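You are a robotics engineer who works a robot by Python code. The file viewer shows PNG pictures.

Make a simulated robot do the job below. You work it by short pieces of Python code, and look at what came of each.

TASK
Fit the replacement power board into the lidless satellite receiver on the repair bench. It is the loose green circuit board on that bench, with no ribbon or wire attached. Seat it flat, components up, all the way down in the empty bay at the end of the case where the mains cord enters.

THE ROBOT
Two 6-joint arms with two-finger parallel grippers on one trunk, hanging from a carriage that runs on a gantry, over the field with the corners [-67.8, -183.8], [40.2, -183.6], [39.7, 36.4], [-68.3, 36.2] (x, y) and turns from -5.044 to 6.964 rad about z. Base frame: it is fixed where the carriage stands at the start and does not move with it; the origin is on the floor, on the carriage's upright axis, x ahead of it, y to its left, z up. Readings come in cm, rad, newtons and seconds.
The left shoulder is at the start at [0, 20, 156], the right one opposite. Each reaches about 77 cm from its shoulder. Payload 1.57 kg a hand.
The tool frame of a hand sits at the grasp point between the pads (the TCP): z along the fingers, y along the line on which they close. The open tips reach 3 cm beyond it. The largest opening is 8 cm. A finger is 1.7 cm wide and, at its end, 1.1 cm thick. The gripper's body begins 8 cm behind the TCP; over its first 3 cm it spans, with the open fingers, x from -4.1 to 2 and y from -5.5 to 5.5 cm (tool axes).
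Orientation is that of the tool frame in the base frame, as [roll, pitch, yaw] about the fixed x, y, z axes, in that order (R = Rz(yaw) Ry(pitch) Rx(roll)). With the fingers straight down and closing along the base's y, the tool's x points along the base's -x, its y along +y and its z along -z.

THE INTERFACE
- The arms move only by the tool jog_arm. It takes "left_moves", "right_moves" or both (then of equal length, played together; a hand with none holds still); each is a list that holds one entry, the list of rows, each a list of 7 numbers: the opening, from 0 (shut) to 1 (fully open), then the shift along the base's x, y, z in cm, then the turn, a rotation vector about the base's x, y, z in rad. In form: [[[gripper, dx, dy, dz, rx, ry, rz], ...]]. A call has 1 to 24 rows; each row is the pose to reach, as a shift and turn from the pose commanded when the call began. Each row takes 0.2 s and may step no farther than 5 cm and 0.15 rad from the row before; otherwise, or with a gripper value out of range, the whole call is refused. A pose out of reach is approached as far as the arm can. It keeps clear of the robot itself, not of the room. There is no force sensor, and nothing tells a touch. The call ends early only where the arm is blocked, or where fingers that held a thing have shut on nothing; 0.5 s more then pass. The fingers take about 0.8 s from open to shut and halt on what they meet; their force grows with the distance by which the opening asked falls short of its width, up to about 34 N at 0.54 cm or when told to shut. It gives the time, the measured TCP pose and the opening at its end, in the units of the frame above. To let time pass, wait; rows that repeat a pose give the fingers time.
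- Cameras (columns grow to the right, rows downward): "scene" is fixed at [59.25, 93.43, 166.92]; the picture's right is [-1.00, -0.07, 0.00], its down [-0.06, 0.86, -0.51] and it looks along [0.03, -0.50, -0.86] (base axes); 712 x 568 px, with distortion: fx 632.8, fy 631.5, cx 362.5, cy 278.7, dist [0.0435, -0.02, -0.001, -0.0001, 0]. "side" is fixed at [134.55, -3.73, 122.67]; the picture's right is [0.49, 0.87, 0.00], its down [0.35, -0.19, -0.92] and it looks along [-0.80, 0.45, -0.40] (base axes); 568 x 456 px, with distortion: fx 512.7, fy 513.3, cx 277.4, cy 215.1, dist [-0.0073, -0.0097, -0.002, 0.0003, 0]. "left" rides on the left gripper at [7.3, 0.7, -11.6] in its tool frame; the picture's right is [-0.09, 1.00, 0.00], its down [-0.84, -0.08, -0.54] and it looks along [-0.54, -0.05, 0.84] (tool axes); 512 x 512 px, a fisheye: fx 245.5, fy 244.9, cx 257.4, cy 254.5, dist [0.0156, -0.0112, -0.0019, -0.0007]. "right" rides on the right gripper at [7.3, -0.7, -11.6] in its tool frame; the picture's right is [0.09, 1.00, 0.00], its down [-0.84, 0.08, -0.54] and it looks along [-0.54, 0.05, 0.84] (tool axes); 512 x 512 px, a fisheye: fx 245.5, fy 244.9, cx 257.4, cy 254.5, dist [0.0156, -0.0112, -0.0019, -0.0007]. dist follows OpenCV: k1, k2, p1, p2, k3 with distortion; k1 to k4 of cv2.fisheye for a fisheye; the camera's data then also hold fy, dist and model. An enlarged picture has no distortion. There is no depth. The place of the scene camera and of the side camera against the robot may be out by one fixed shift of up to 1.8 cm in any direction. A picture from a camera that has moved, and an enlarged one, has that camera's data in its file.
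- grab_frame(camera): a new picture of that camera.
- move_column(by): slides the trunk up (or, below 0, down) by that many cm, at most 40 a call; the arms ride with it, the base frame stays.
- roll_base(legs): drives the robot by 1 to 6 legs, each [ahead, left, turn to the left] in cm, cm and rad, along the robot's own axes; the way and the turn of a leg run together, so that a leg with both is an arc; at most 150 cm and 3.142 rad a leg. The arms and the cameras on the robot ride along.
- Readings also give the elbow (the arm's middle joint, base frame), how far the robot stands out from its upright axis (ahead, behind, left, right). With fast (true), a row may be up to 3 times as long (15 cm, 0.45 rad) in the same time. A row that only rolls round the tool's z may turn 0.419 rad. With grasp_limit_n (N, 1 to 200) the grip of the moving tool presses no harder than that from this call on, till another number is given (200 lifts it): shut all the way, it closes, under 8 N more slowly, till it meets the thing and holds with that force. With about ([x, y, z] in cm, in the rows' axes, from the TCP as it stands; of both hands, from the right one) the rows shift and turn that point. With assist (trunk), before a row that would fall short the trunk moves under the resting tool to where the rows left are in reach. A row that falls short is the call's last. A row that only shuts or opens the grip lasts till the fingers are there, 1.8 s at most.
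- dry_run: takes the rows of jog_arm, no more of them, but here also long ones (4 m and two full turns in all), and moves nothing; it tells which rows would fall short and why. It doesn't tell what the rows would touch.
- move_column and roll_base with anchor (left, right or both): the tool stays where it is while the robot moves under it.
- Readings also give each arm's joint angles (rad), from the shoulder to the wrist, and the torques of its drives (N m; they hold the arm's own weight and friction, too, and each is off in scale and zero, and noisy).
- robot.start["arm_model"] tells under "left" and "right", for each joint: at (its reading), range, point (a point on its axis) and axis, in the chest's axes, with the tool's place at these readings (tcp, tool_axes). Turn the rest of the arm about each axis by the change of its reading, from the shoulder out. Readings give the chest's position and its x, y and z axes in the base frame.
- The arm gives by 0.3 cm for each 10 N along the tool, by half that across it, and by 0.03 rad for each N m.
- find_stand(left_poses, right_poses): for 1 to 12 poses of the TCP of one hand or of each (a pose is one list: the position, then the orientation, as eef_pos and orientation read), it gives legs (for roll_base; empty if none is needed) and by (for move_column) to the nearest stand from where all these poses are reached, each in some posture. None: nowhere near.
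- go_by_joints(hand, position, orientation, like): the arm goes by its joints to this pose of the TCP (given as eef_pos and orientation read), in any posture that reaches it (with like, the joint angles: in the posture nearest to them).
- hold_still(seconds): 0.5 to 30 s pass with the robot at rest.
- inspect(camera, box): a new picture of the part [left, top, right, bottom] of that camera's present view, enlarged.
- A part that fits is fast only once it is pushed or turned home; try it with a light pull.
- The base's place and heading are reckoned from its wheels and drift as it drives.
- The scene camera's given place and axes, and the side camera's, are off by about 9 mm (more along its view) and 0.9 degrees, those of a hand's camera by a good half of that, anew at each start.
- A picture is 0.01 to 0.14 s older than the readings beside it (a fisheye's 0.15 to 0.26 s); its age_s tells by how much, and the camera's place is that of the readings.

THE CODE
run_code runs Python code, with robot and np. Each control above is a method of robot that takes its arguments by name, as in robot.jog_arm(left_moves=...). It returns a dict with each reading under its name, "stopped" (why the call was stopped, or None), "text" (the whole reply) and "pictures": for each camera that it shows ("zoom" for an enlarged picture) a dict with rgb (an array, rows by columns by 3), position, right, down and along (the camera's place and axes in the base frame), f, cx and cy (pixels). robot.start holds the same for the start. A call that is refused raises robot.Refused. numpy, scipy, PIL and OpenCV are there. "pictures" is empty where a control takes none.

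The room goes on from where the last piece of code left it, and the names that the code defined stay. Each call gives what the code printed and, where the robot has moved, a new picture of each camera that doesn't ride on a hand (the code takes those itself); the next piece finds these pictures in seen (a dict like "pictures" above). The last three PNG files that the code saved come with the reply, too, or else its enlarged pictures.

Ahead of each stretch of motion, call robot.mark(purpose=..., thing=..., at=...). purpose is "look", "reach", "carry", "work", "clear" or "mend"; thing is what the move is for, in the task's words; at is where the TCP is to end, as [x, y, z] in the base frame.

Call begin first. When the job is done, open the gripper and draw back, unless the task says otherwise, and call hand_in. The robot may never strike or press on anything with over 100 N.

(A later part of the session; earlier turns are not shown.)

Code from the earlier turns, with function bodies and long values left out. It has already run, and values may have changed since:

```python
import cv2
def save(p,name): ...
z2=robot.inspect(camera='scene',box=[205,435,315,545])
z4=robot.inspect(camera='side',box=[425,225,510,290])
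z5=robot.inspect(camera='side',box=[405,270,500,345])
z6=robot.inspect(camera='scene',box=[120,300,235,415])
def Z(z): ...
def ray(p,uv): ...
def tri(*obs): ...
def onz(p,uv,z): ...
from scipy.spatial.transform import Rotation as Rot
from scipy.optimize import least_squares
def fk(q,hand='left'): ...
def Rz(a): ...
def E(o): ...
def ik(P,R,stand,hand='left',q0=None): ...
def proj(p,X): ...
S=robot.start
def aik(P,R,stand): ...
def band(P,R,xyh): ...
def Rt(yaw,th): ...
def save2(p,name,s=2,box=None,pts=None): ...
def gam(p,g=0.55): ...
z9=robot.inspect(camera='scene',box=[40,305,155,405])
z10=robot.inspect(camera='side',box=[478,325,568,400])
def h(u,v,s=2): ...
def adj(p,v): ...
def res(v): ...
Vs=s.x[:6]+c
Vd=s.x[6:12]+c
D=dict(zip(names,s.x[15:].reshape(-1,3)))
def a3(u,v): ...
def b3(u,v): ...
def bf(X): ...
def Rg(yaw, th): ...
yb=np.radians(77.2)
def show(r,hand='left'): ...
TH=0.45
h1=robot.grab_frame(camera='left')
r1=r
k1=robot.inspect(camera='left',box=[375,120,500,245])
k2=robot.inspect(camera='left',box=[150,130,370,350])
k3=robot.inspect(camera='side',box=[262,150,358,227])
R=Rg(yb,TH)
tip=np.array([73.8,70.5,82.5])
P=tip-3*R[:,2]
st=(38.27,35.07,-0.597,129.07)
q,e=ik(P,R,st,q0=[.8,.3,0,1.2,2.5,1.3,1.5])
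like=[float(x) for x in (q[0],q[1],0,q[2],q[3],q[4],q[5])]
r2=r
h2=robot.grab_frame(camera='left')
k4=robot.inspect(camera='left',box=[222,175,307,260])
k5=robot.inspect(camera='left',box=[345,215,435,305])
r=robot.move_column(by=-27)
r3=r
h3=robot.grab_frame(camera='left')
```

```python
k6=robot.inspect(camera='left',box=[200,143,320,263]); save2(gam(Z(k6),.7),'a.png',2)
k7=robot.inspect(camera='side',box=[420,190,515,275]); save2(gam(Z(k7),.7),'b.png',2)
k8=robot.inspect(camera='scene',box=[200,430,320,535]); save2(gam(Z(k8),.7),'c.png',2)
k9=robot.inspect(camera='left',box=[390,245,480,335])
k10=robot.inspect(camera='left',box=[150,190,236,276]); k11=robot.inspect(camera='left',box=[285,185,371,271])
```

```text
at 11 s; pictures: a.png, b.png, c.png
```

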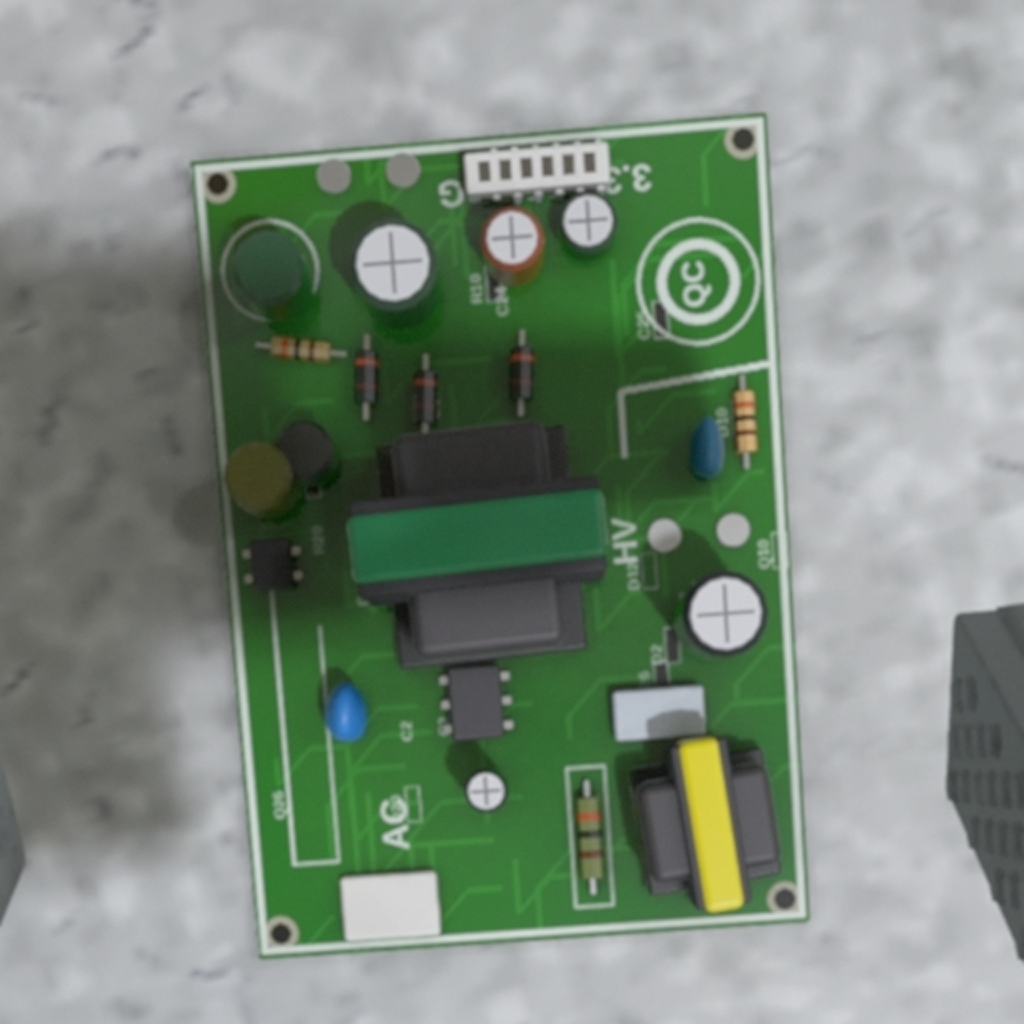

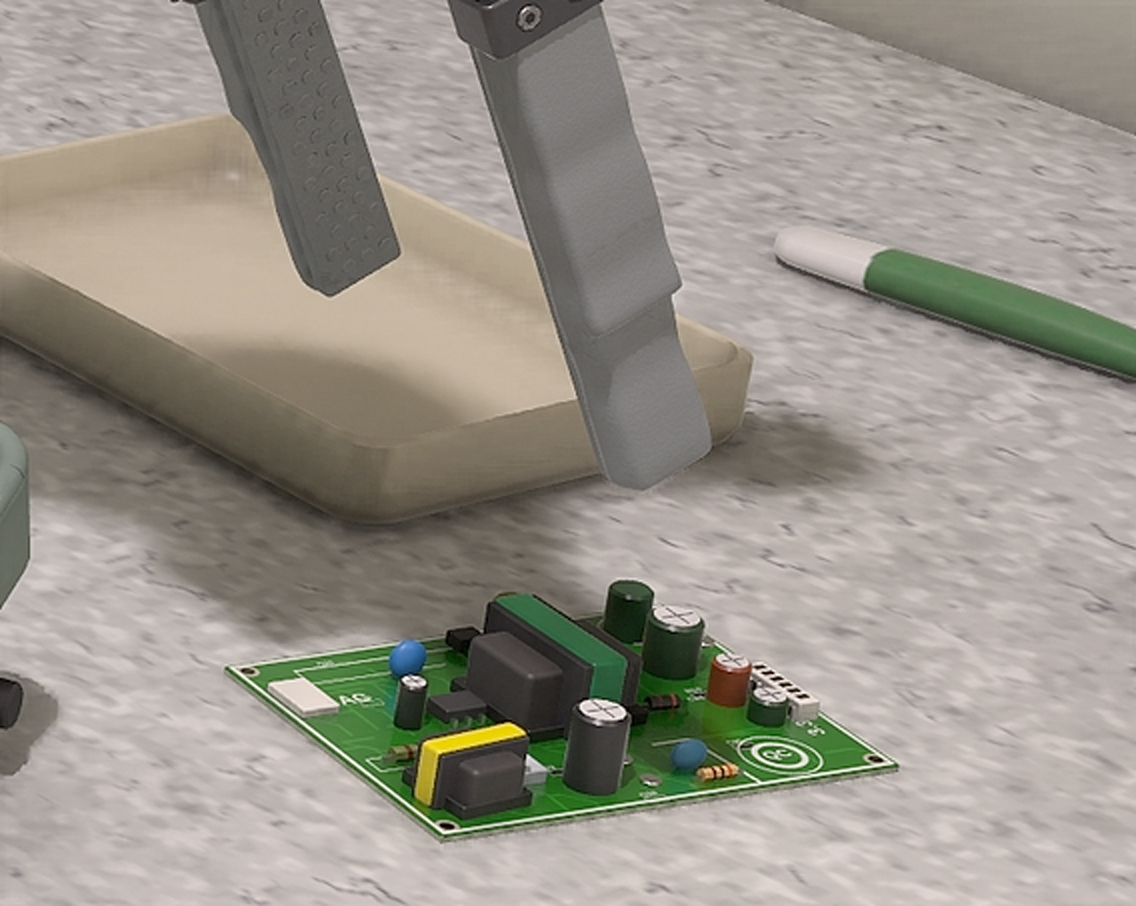

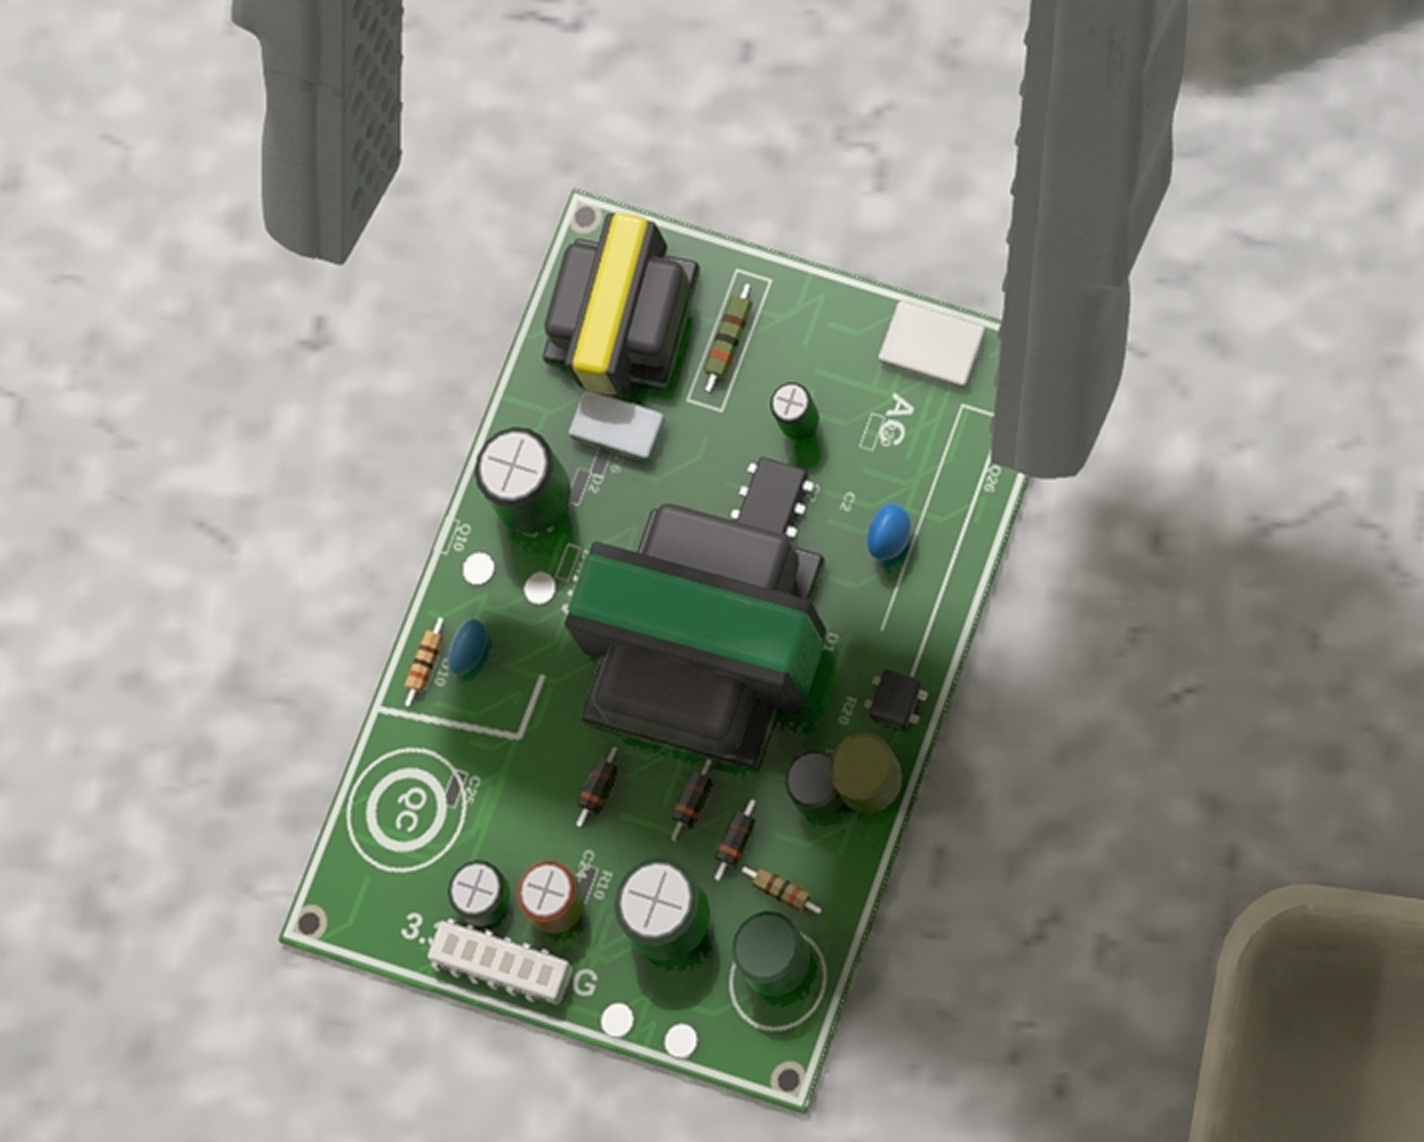

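```python
save2(gam(Z(k9),.8),'a.png',2);save2(gam(Z(k10),.6),'b.png',2);save2(gam(Z(k11),.6),'c.png',2)
P=np.array(r3['left_eef_pos']);R=E(r3['left_orientation'])
for s_,k in((-1,k10),(1,k11)):
    print([ (proj(Z(k),P+R@[x,s_*4.0,3])*2).round() for x in (.85,-.85)])
    print(' side',(proj(adj(Z(k7),Vd),P+R@[0,s_*4.55,3])*2).round(),'scene',(proj(adj(Z(k8),Vs),P+R@[0,s_*4.55,3])*2).round())
for rr,hh in((r1,h1),(r2,h2),(r3,h3)):
    p=hh['pictures']['left'];R_=E(rr['left_orientation']); print((R_.T@(p['position']-np.array(rr['left_eef_pos']))).round(2),(R_.T@p['along']).round(4))
```

```text
[array([598., 402.]), array([658., 644.])]
 side [328. 265.] scene [1062.  370.]
[array([377., 354.]), array([364., 604.])]
 side [629. 458.] scene [351. 151.]
[  7.37   0.84 -11.47] [-0.5402 -0.0505  0.84  ]
[  7.27   0.64 -11.42] [-0.5396 -0.0531  0.8402]
[  7.2    0.61 -11.47] [-0.5406 -0.0526  0.8396]
at 11 s; pictures: a.png, b.png, c.png
```

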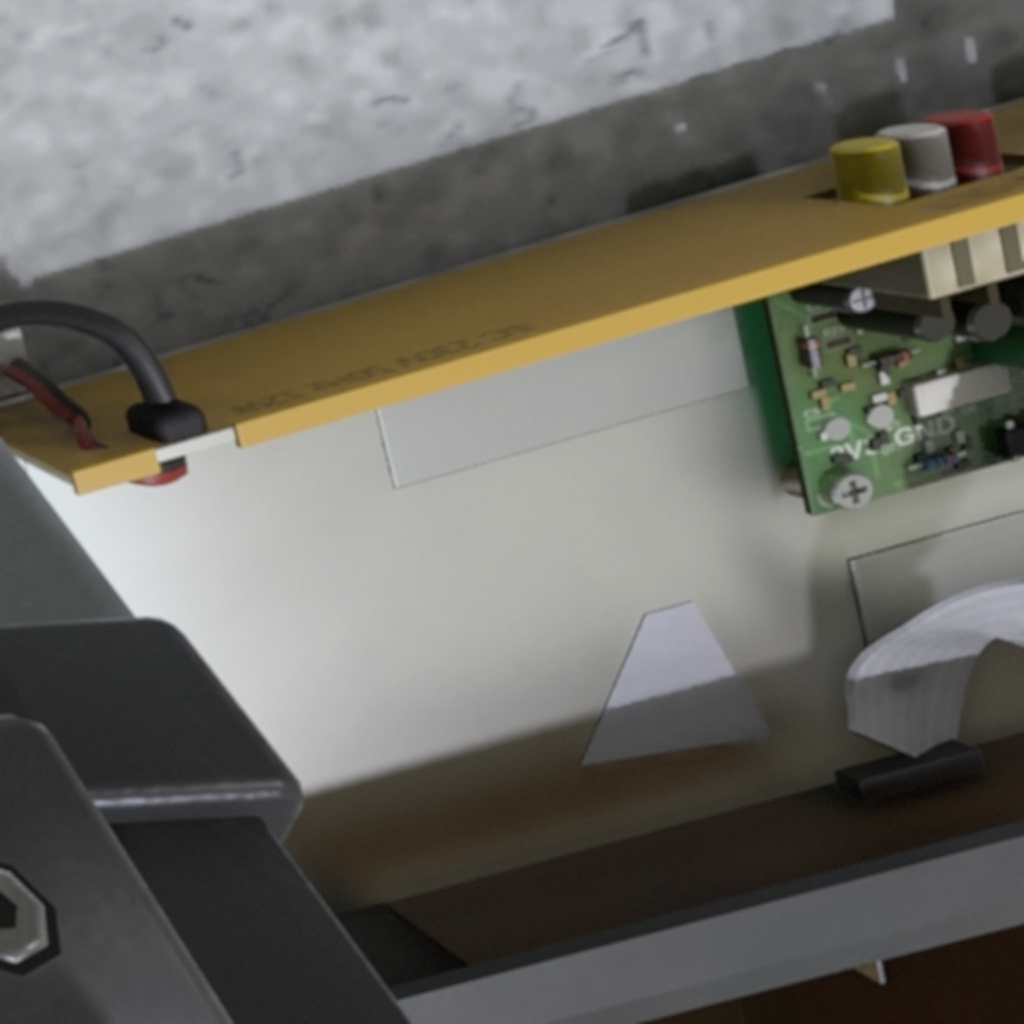

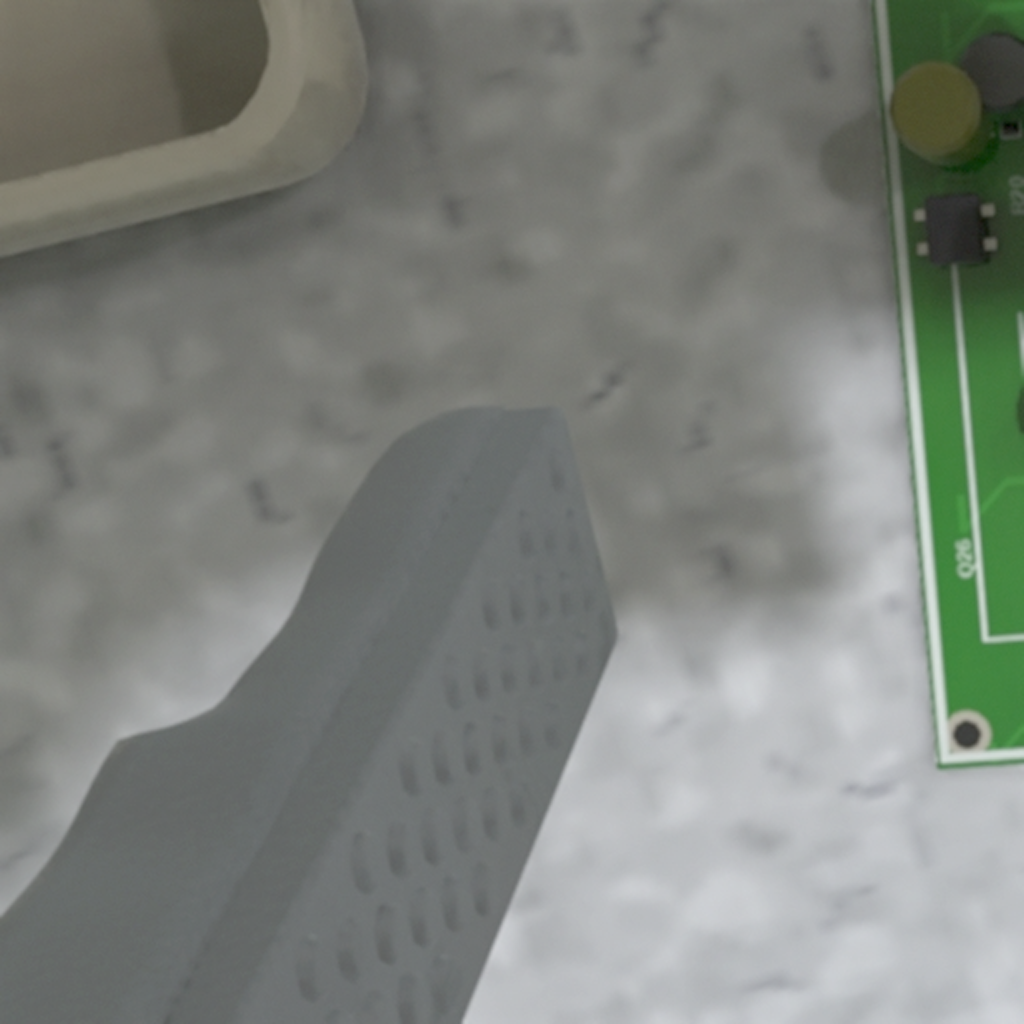

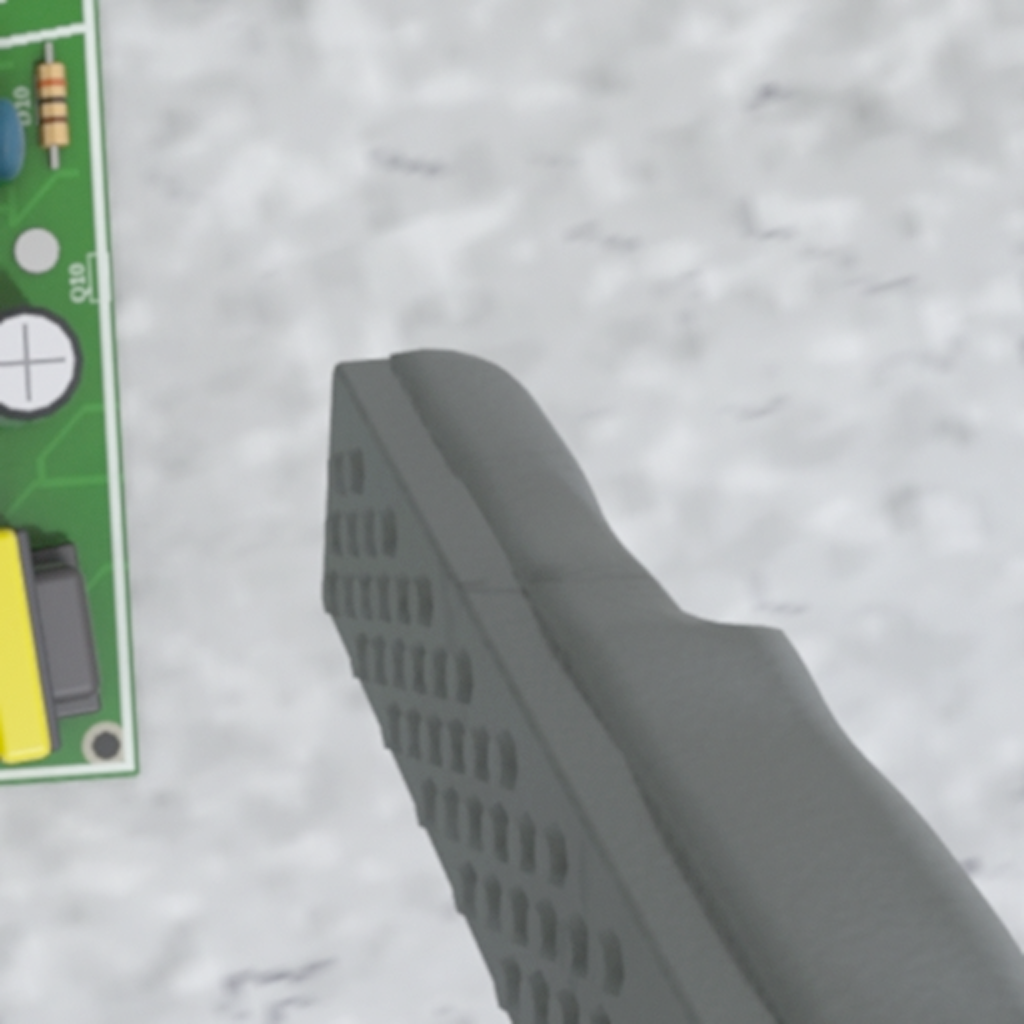

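```python
# observations: (camera key, zoom dict, point name, uv)
OBS=[]
def add(cam,z,d,f=h):
    for n,uv in d.items(): OBS.append((cam,Z(z),n,np.array(f(*uv),float)))
I=lambda u,v:(u,v)
add('scene',z2,dict(hA=(496,112),hB=(1153,316),hC=(788,1349),hD=(100,1124),A=(481,72),B=(1198,294),C=(811,1393),D=(58,1148),cap1=(394,466),cap2=(596,1089),capS=(790,376),capred=(440,1076),olive=(893,897),dark=(822,917),band=(643,681)),a3)
add('side',z4,dict(hA=(474,520),hB=(101,231),hD=(1275,395),A=(462,541),B=(58,222),D=(1321,407),cap1=(764,301),cap2=(904,126),capS=(411,248),capred=(1008,210),band=(688,152)),b3)
add('scene',z6,dict(rin=(892,884),rout=(889,905),notch=(725,877),lipR=(1022,297),sticker=(537,744),t1=(305,519),t2=(357,521),t3=(491,384),t4=(298,352),screw2=(125,591)))
add('side',z5,dict(rin=(364,58),rout=(373,54),notch=(434,95),lipR=(119,143.5),sticker=(470,301)),I)
add('scene',z9,dict(lipL=(337,210),gcap=(682,717),screw=(387,598),av=(650,840),rinL=(139,882)))
add('side',z10,dict(lipL=(893,557),gcap=(741,238),screw=(1002,542),av=(822,78)))
add(1,k1,dict(lipR=(333,843),lipL=(367,1009),sticker=(457,821),rin=(599,719),A=(961,233)))
add(2,k4,dict(hA=(700,771),hB=(348,798),hC=(306,285),hD=(664,254),cap1=(652,576),cap2=(429,345),capS=(492,696),capred=(508,326),olive=(336,485),band=(488,528)))
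add(2,k5,dict(lipL=(882,611),gcap=(536,429),screw=(723,435),screw2=(427,526),rinL=(777,232),av=(516,361)))
add(3,k6,dict(hA=(785,898),hB=(281,933),hC=(217,184),hD=(743,139),A=(809,919),B=(261,957),C=(191,161),D=(766,113),cap1=(725,613),cap2=(393,262),capS=(486,790),capred=(512,237),olive=(258,476),dark=(304,451),band=(478,536)))
add(3,k9,dict(rin=(78,493),rout=(74,473),notch=(240,446),sticker=(395,488),t1=(692,601),t2=(645,614),t3=(582,766),t4=(769,737),screw2=(853,489)))
# fingertip corners: (camera, zoom, stop, sx, sy, uv)
FT=[(3,Z(k10),3,1,-1,h(559,407)),(3,Z(k10),3,-1,-1,h(618,638)),(3,Z(k11),3,1,1,h(335,364)),(3,Z(k11),3,-1,1,h(324,606)),
('side',Z(k7),3,1,-1,h(400,256)),('side',Z(k7),3,-1,-1,h(330,297)),
('scene',Z(k8),3,1,1,h(342,265)),('scene',Z(k8),3,-1,1,h(401,160)),('scene',Z(k8),3,1,-1,h(992,462))]
STOPS={1:(r1,Z(k1)),2:(r2,Z(k4)),3:(r3,Z(k6))}
def camR(p): return np.c_[p['right'],p['down'],p['along']]
Mt=np.array([7.3,0.7,-11.55]); MR=Rot.from_matrix(np.array([E(r_['left_orientation']).T@camR(p) for r_,p in STOPS.values()])).mean().as_matrix()
def tool0(r_,p):
    Rc=Rot.from_matrix(camR(p)@MR.T); R=Rot.concatenate([Rc,Rot.from_matrix(E(r_['left_orientation']))]).mean().as_matrix()
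    return .5*(np.array(r_['left_eef_pos'])+p['position']-R@Mt),R
def pp(p,o,R,X):
    c=R.T@(X-o); return np.array([p['cx']+p['f']*c[0]/c[2],p['cy']+p['f']*c[1]/c[2]])
RV=lambda v:Rot.from_rotvec(v).as_matrix()
def BA():
    global PT,CAM,TOOL,MOUNT,FG
    nm=sorted({o[2] for o in OBS}); sk=sorted(STOPS); T0={k:tool0(*STOPS[k]) for k in sk}
    X0=np.array([tri(*[(o[1],o[3]) for o in OBS if o[2]==n])[0] for n in nm]); n0=25+6*len(sk)
    def un(v):
        cam={};tool={}
        Rc=Rz(v[15]); c0=np.array([38,35,0])
        for k,w in(('scene',v[:6]),('side',v[6:12])):
            p=S['pictures'][k]; cam[k]=(Rc@(p['position']+w[:3]-c0)+c0+v[12:15],Rc@RV(w[3:])@camR(p))
        mt=(Mt+v[16:19],RV(v[19:22])@MR)
        for i,k in enumerate(sk):
            w=v[25+6*i:31+6*i]; P,R=T0[k][0]+w[:3],RV(w[3:])@T0[k][1]; tool[k]=(P,R); cam[k]=(P+R@mt[0],R@mt[1])
        return cam,tool,mt,np.array([.83,4.05,3])+v[22:25],dict(zip(nm,v[n0:].reshape(-1,3)))
    def f(v):
        cam,tool,mt,fg,X=un(v); r=[]
        for c,p,n,uv in OBS: r+=list((pp(p,*cam[c],X[n])-uv)/.7)
        for c,p,k,sx,sy,uv in FT: r+=list((pp(p,*cam[c],tool[k][0]+tool[k][1]@(fg*[sx,sy,1]))-uv)/1.2)
        r+=list(v[:3]/.55)+list(v[3:6]/.009)+list(v[6:9]/.55)+list(v[9:12]/.009)+list(v[12:15]/1.2)+[v[15]/.01]+list(v[16:19]/.3)+list(v[19:22]/.006)+list(v[22:25]/[.05,.06,.05])
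        for i in range(len(sk)): r+=list(v[25+6*i:28+6*i]/.07)+list(v[28+6*i:31+6*i]/.003)
        r+=[(X['lipL'][2]-X['lipR'][2])/.03]+[(X['hA'][2]-X[k][2])/.015 for k in('hB','hC','hD','A','B','C','D')]
        return np.array(r)
    s=least_squares(f,np.r_[np.zeros(n0),X0.ravel()],loss='soft_l1',f_scale=2,x_scale='jac')
    CAM,TOOL,MOUNT,FG,PT=un(s.x); np.set_printoptions(suppress=True,precision=3,linewidth=160)
    print(s.x[:25]); print(s.x[25:n0].reshape(-1,6)); print('rms',np.sqrt(np.mean(s.fun**2)))
    for i,o in enumerate(OBS):
        if np.abs(s.fun[2*i:2*i+2]).max()>2.5: print('big',o[0],o[2],s.fun[2*i:2*i+2])
    print('ft',s.fun[2*len(OBS):2*len(OBS)+2*len(FT)])
BA()
es=PT['D']-PT['A']+PT['C']-PT['B'];es[2]=0;es/=np.linalg.norm(es);ew=np.cross([0,0,1],es);A=PT['A']
print('board yaw',np.degrees(np.arctan2(es[1],es[0])))
ex=PT['lipL']-PT['lipR']+PT['rinL']-PT['rin'];ex[2]=0;ex/=np.linalg.norm(ex);ey=np.cross([0,0,1],ex); print('case yaw',np.degrees(np.arctan2(ex[1],ex[0])))
def cf(X): d=np.array(X)-PT['lipR']; return np.array([d@ex,d@ey,X[2]-PT['t1'][2]]).round(2)
for n in PT: print(n,PT[n].round(2),bf(PT[n]) if PT[n][1]>64 else cf(PT[n]))
```

```text
[-0.314 -0.327 -0.56  -0.001  0.005 -0.001  0.354 -0.004  0.369  0.01   0.004 -0.008  0.161 -1.941 -0.743 -0.003 -0.009  0.104 -0.341 -0.002  0.006 -0.004
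  0.004  0.05   0.011]
[[ 0.039  0.009  0.016 -0.    -0.002  0.002]
 [-0.004  0.071 -0.002  0.008  0.002 -0.006]
 [-0.035 -0.076 -0.011 -0.002 -0.002  0.   ]]
rms 0.5515287358892649
ft [ 0.112  0.088 -0.041  0.878 -0.294 -0.026 -0.208 -1.285  0.733 -0.829 -0.822  0.486 -0.136 -0.564 -0.431  0.08  -0.291 -0.08 ]
board yaw 76.99418158061312
case yaw 0.9714424652446293
A [76.84 67.1  74.95] [0. 0. 0.]
B [70.05 68.68 74.95] [6.97 0.01 0.01]
C [72.25 78.21 74.96] [6.98 9.78 0.01]
D [79.05 76.63 74.95] [-0.    9.78  0.  ]
av [100.34  59.31  77.82] [15.74  8.33  2.46]
band [74.28 72.72 76.62] [3.76 4.9  1.67]
cap1 [76.76 71.03 76.5 ] [0.97 3.81 1.55]
cap2 [74.26 76.05 76.1 ] [4.53 8.13 1.15]
capS [73.47 69.88 75.89] [3.91 1.95 0.94]
capred [75.67 75.97 75.79] [3.14 8.38 0.84]
dark [72.58 74.41 75.62] [5.8  6.16 0.67]
gcap [100.98  57.19  76.64] [16.34  6.2   1.28]
hA [76.64 67.47 74.96] [0.28 0.3  0.01]
hB [70.41 68.91 74.96] [6.67 0.31 0.01]
hC [72.48 77.86 74.96] [6.67 9.49 0.01]
hD [78.7  76.42 74.96] [0.29 9.49 0.01]
lipL [106.67  51.06  78.47] [21.94 -0.02  3.11]
lipR [84.74 50.71 78.48] [0.   0.   3.12]
notch [87.26 60.26 78.56] [2.69 9.51 3.19]
olive [71.97 74.25 75.84] [6.36 5.87 0.89]
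rin [84.82 60.22 78.54] [0.25 9.5  3.17]
rinL [106.24  60.6   78.64] [21.67  9.52  3.27]
rout [84.82 60.55 78.57] [0.25 9.84 3.21]
screw [105.58  55.55  76.07] [20.92  4.48  0.7 ]
screw2 [98.2  55.46 76.08] [13.53  4.52  0.72]
sticker [91.64 57.21 75.33] [ 7.01  6.38 -0.03]
t1 [96.03 53.78 75.36] [11.34  2.88  0.  ]
t2 [95.22 53.77 75.38] [10.53  2.89  0.01]
t3 [93.66 51.34 75.42] [8.93 0.48 0.05]
t4 [96.82 50.99 75.4 ] [12.08  0.07  0.04]
at 11 s; pictures: none, as the robot has not moved
```

```python
yb=np.arctan2(es[1],es[0]); yc=np.arctan2(ey[1],ey[0])
Rgr=Rg(yb,TH); tipg=A+3.76*ew+5.55*es+[0,0,1.08]; Pg=tipg-3*Rgr[:,2]
P0,R0=TOOL[3]
d=Pg-P0; rv=Rot.from_matrix(Rgr@R0.T).as_rotvec(); print(d,rv)
ts=[.12,.3,.5,.68,.82,.92,.98,1]
robot.mark(purpose='reach',thing='replacement power board',at=Pg.round(1).tolist())
r=robot.jog_arm(left_moves=[[[0.49,*map(float,d*t),*map(float,rv*t)] for t in ts]]); show(r); r4=r; print(Pg)
k12=robot.inspect(camera='left',box=[178,145,338,305]); save2(gam(Z(k12),.7),'a.png',2)
k13=robot.inspect(camera='side',box=[420,205,515,280]); save2(gam(Z(k13),.7),'b.png',2)
k14=robot.inspect(camera='scene',box=[200,430,320,535]); save2(gam(Z(k14),.7),'c.png',2)
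```

```text
[ 0.674  2.931 -6.445] [ 0.001  0.005 -0.007]
stopped: None t 12.7
  left_eef_pos [74.32, 72.11, 78.81]
  left_orientation [-3.139, -0.449, 1.343]
  left_grip_width 3.89
  left_joint angles [1.054, -0.068, 0.0, 1.799, 2.794, 1.442, 0.88]
  left_joint torques [0.65, 4.95, -0.28, 3.76, -0.34, -0.4, -0.05]
  robot x, y, heading [38.15, 35.11, -0.597]
  chest position [38.38, 35.12, 128.96]
[74.136 72.087 78.73 ]
at 13 s; pictures: scene, side, a.png, b.png, c.png
```

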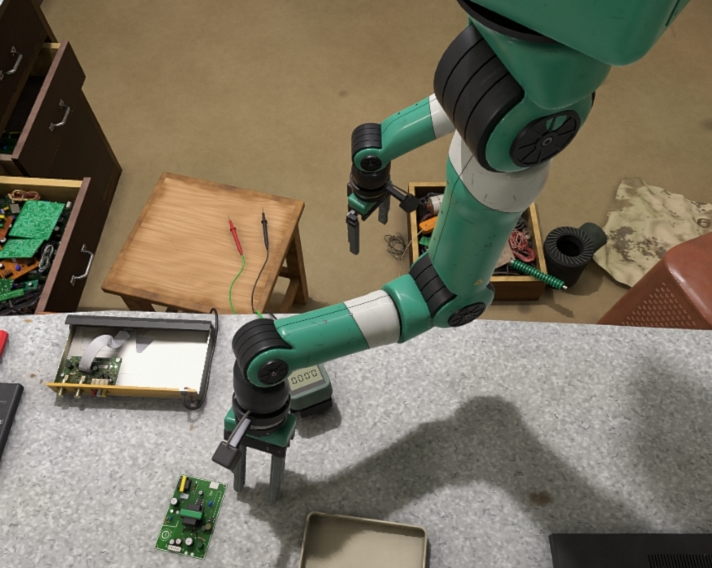

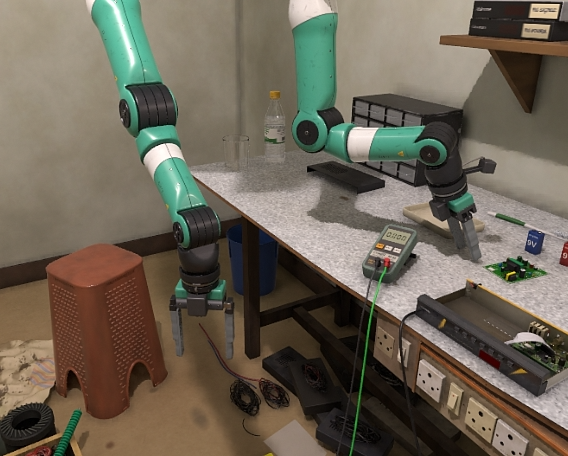

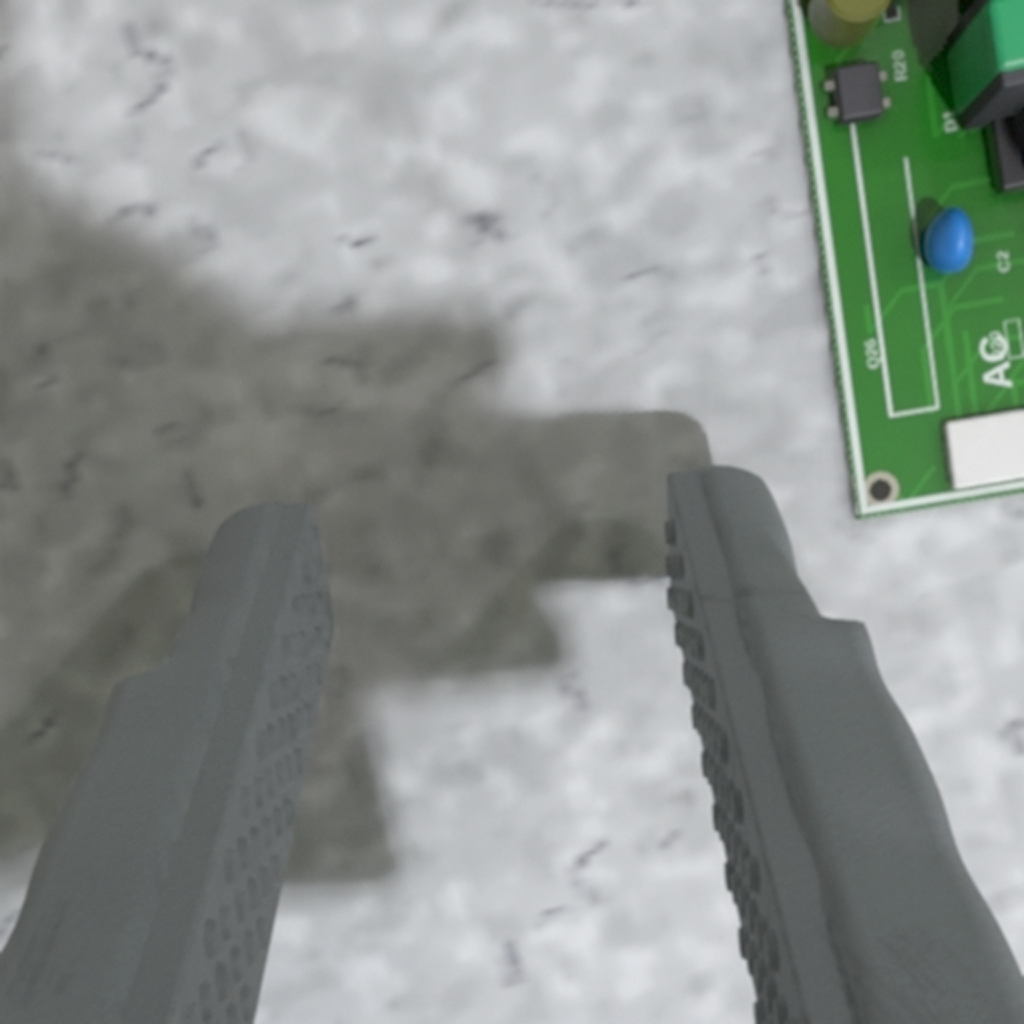

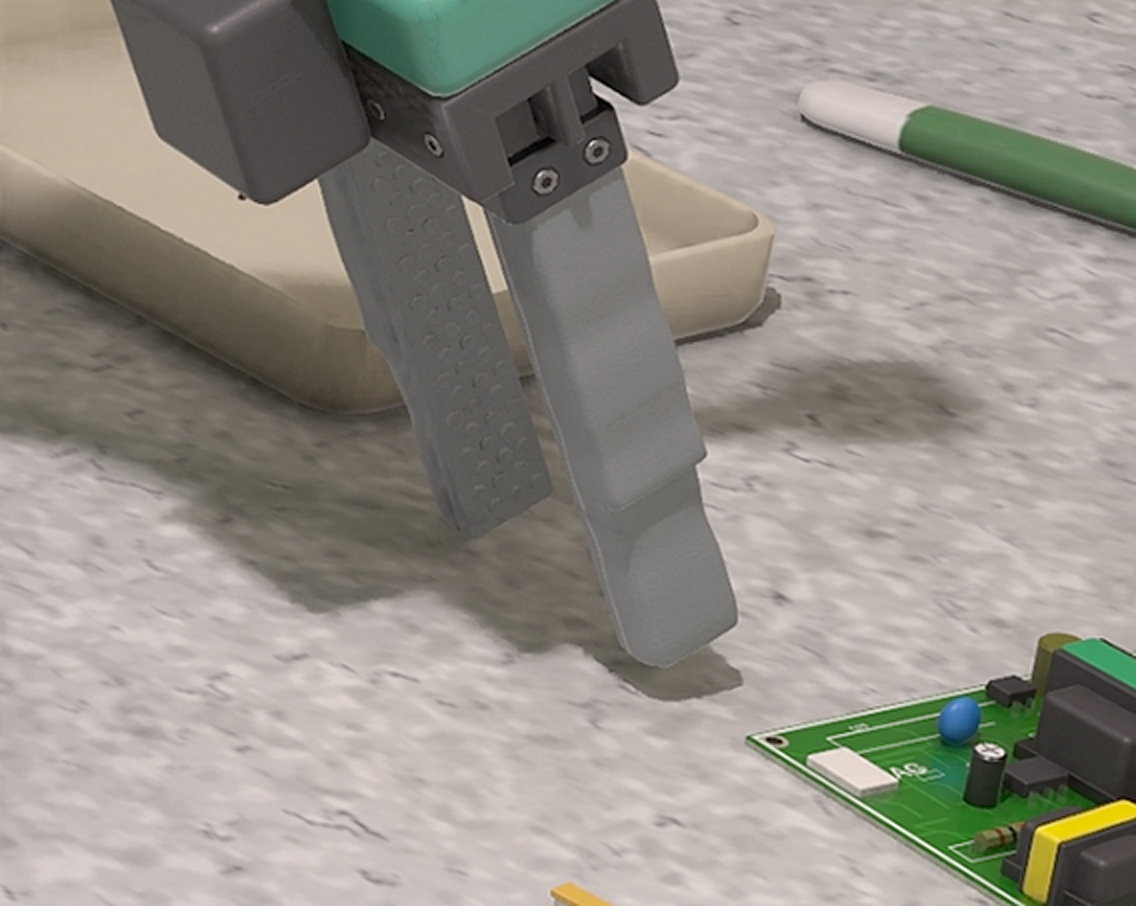

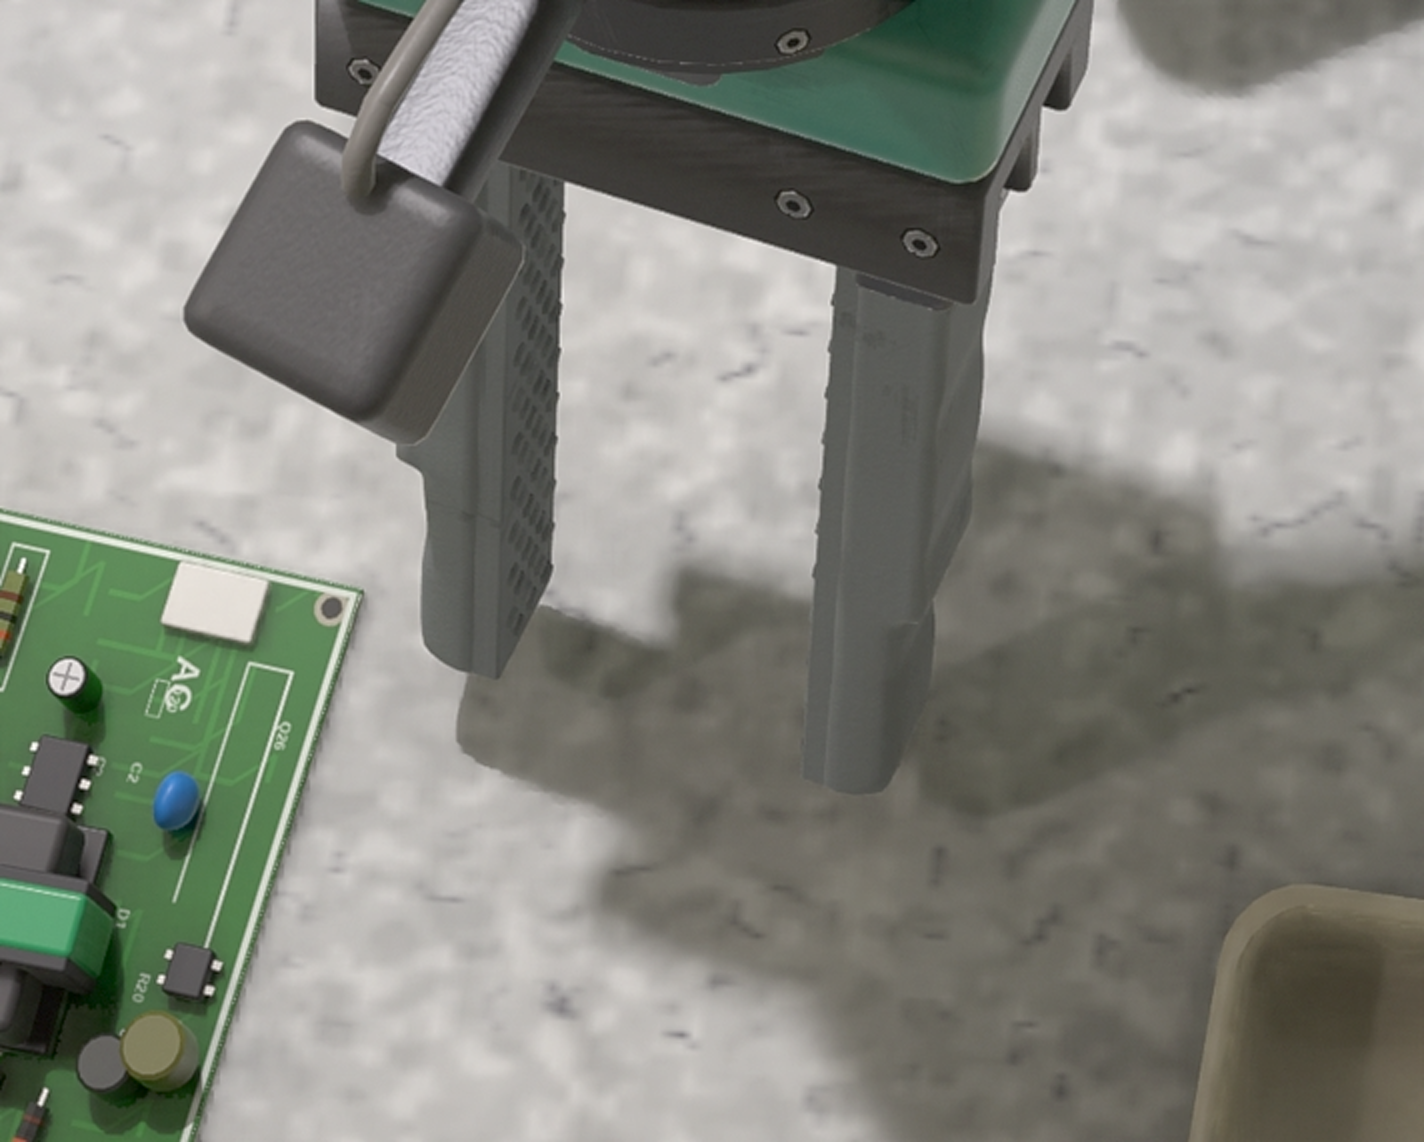

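```python
k15=robot.inspect(camera='left',box=[290,75,440,235]); save2(gam(Z(k15),.7),'a.png',2)
k16=robot.inspect(camera='side',box=[470,235,560,305]); save2(gam(Z(k16),.7),'b.png',2)
k17=robot.inspect(camera='scene',box=[130,465,250,565]); save2(gam(Z(k17),.7),'c.png',2)
k18=robot.inspect(camera='scene',box=[120,300,235,415])
g=lambda p:cv2.cvtColor(p['rgb'],cv2.COLOR_RGB2GRAY).astype(np.float32)
for nme,(u,v) in dict(lipR=(511,148),rin=(446,445),screw=(62,295)).items():
    t=g(Z(z6))[v-25:v+25,u-25:u+25]; m=cv2.matchTemplate(g(Z(k18)),t,cv2.TM_CCOEFF_NORMED); _,mx,_,l=cv2.minMaxLoc(m); print(nme,round(mx,2),l[0]+25-u,l[1]+25-v)
```

```text
lipR 1.0 0 0
rin 1.0 0 0
screw 1.0 0 0
at 13 s; pictures: a.png, b.png, c.png
```

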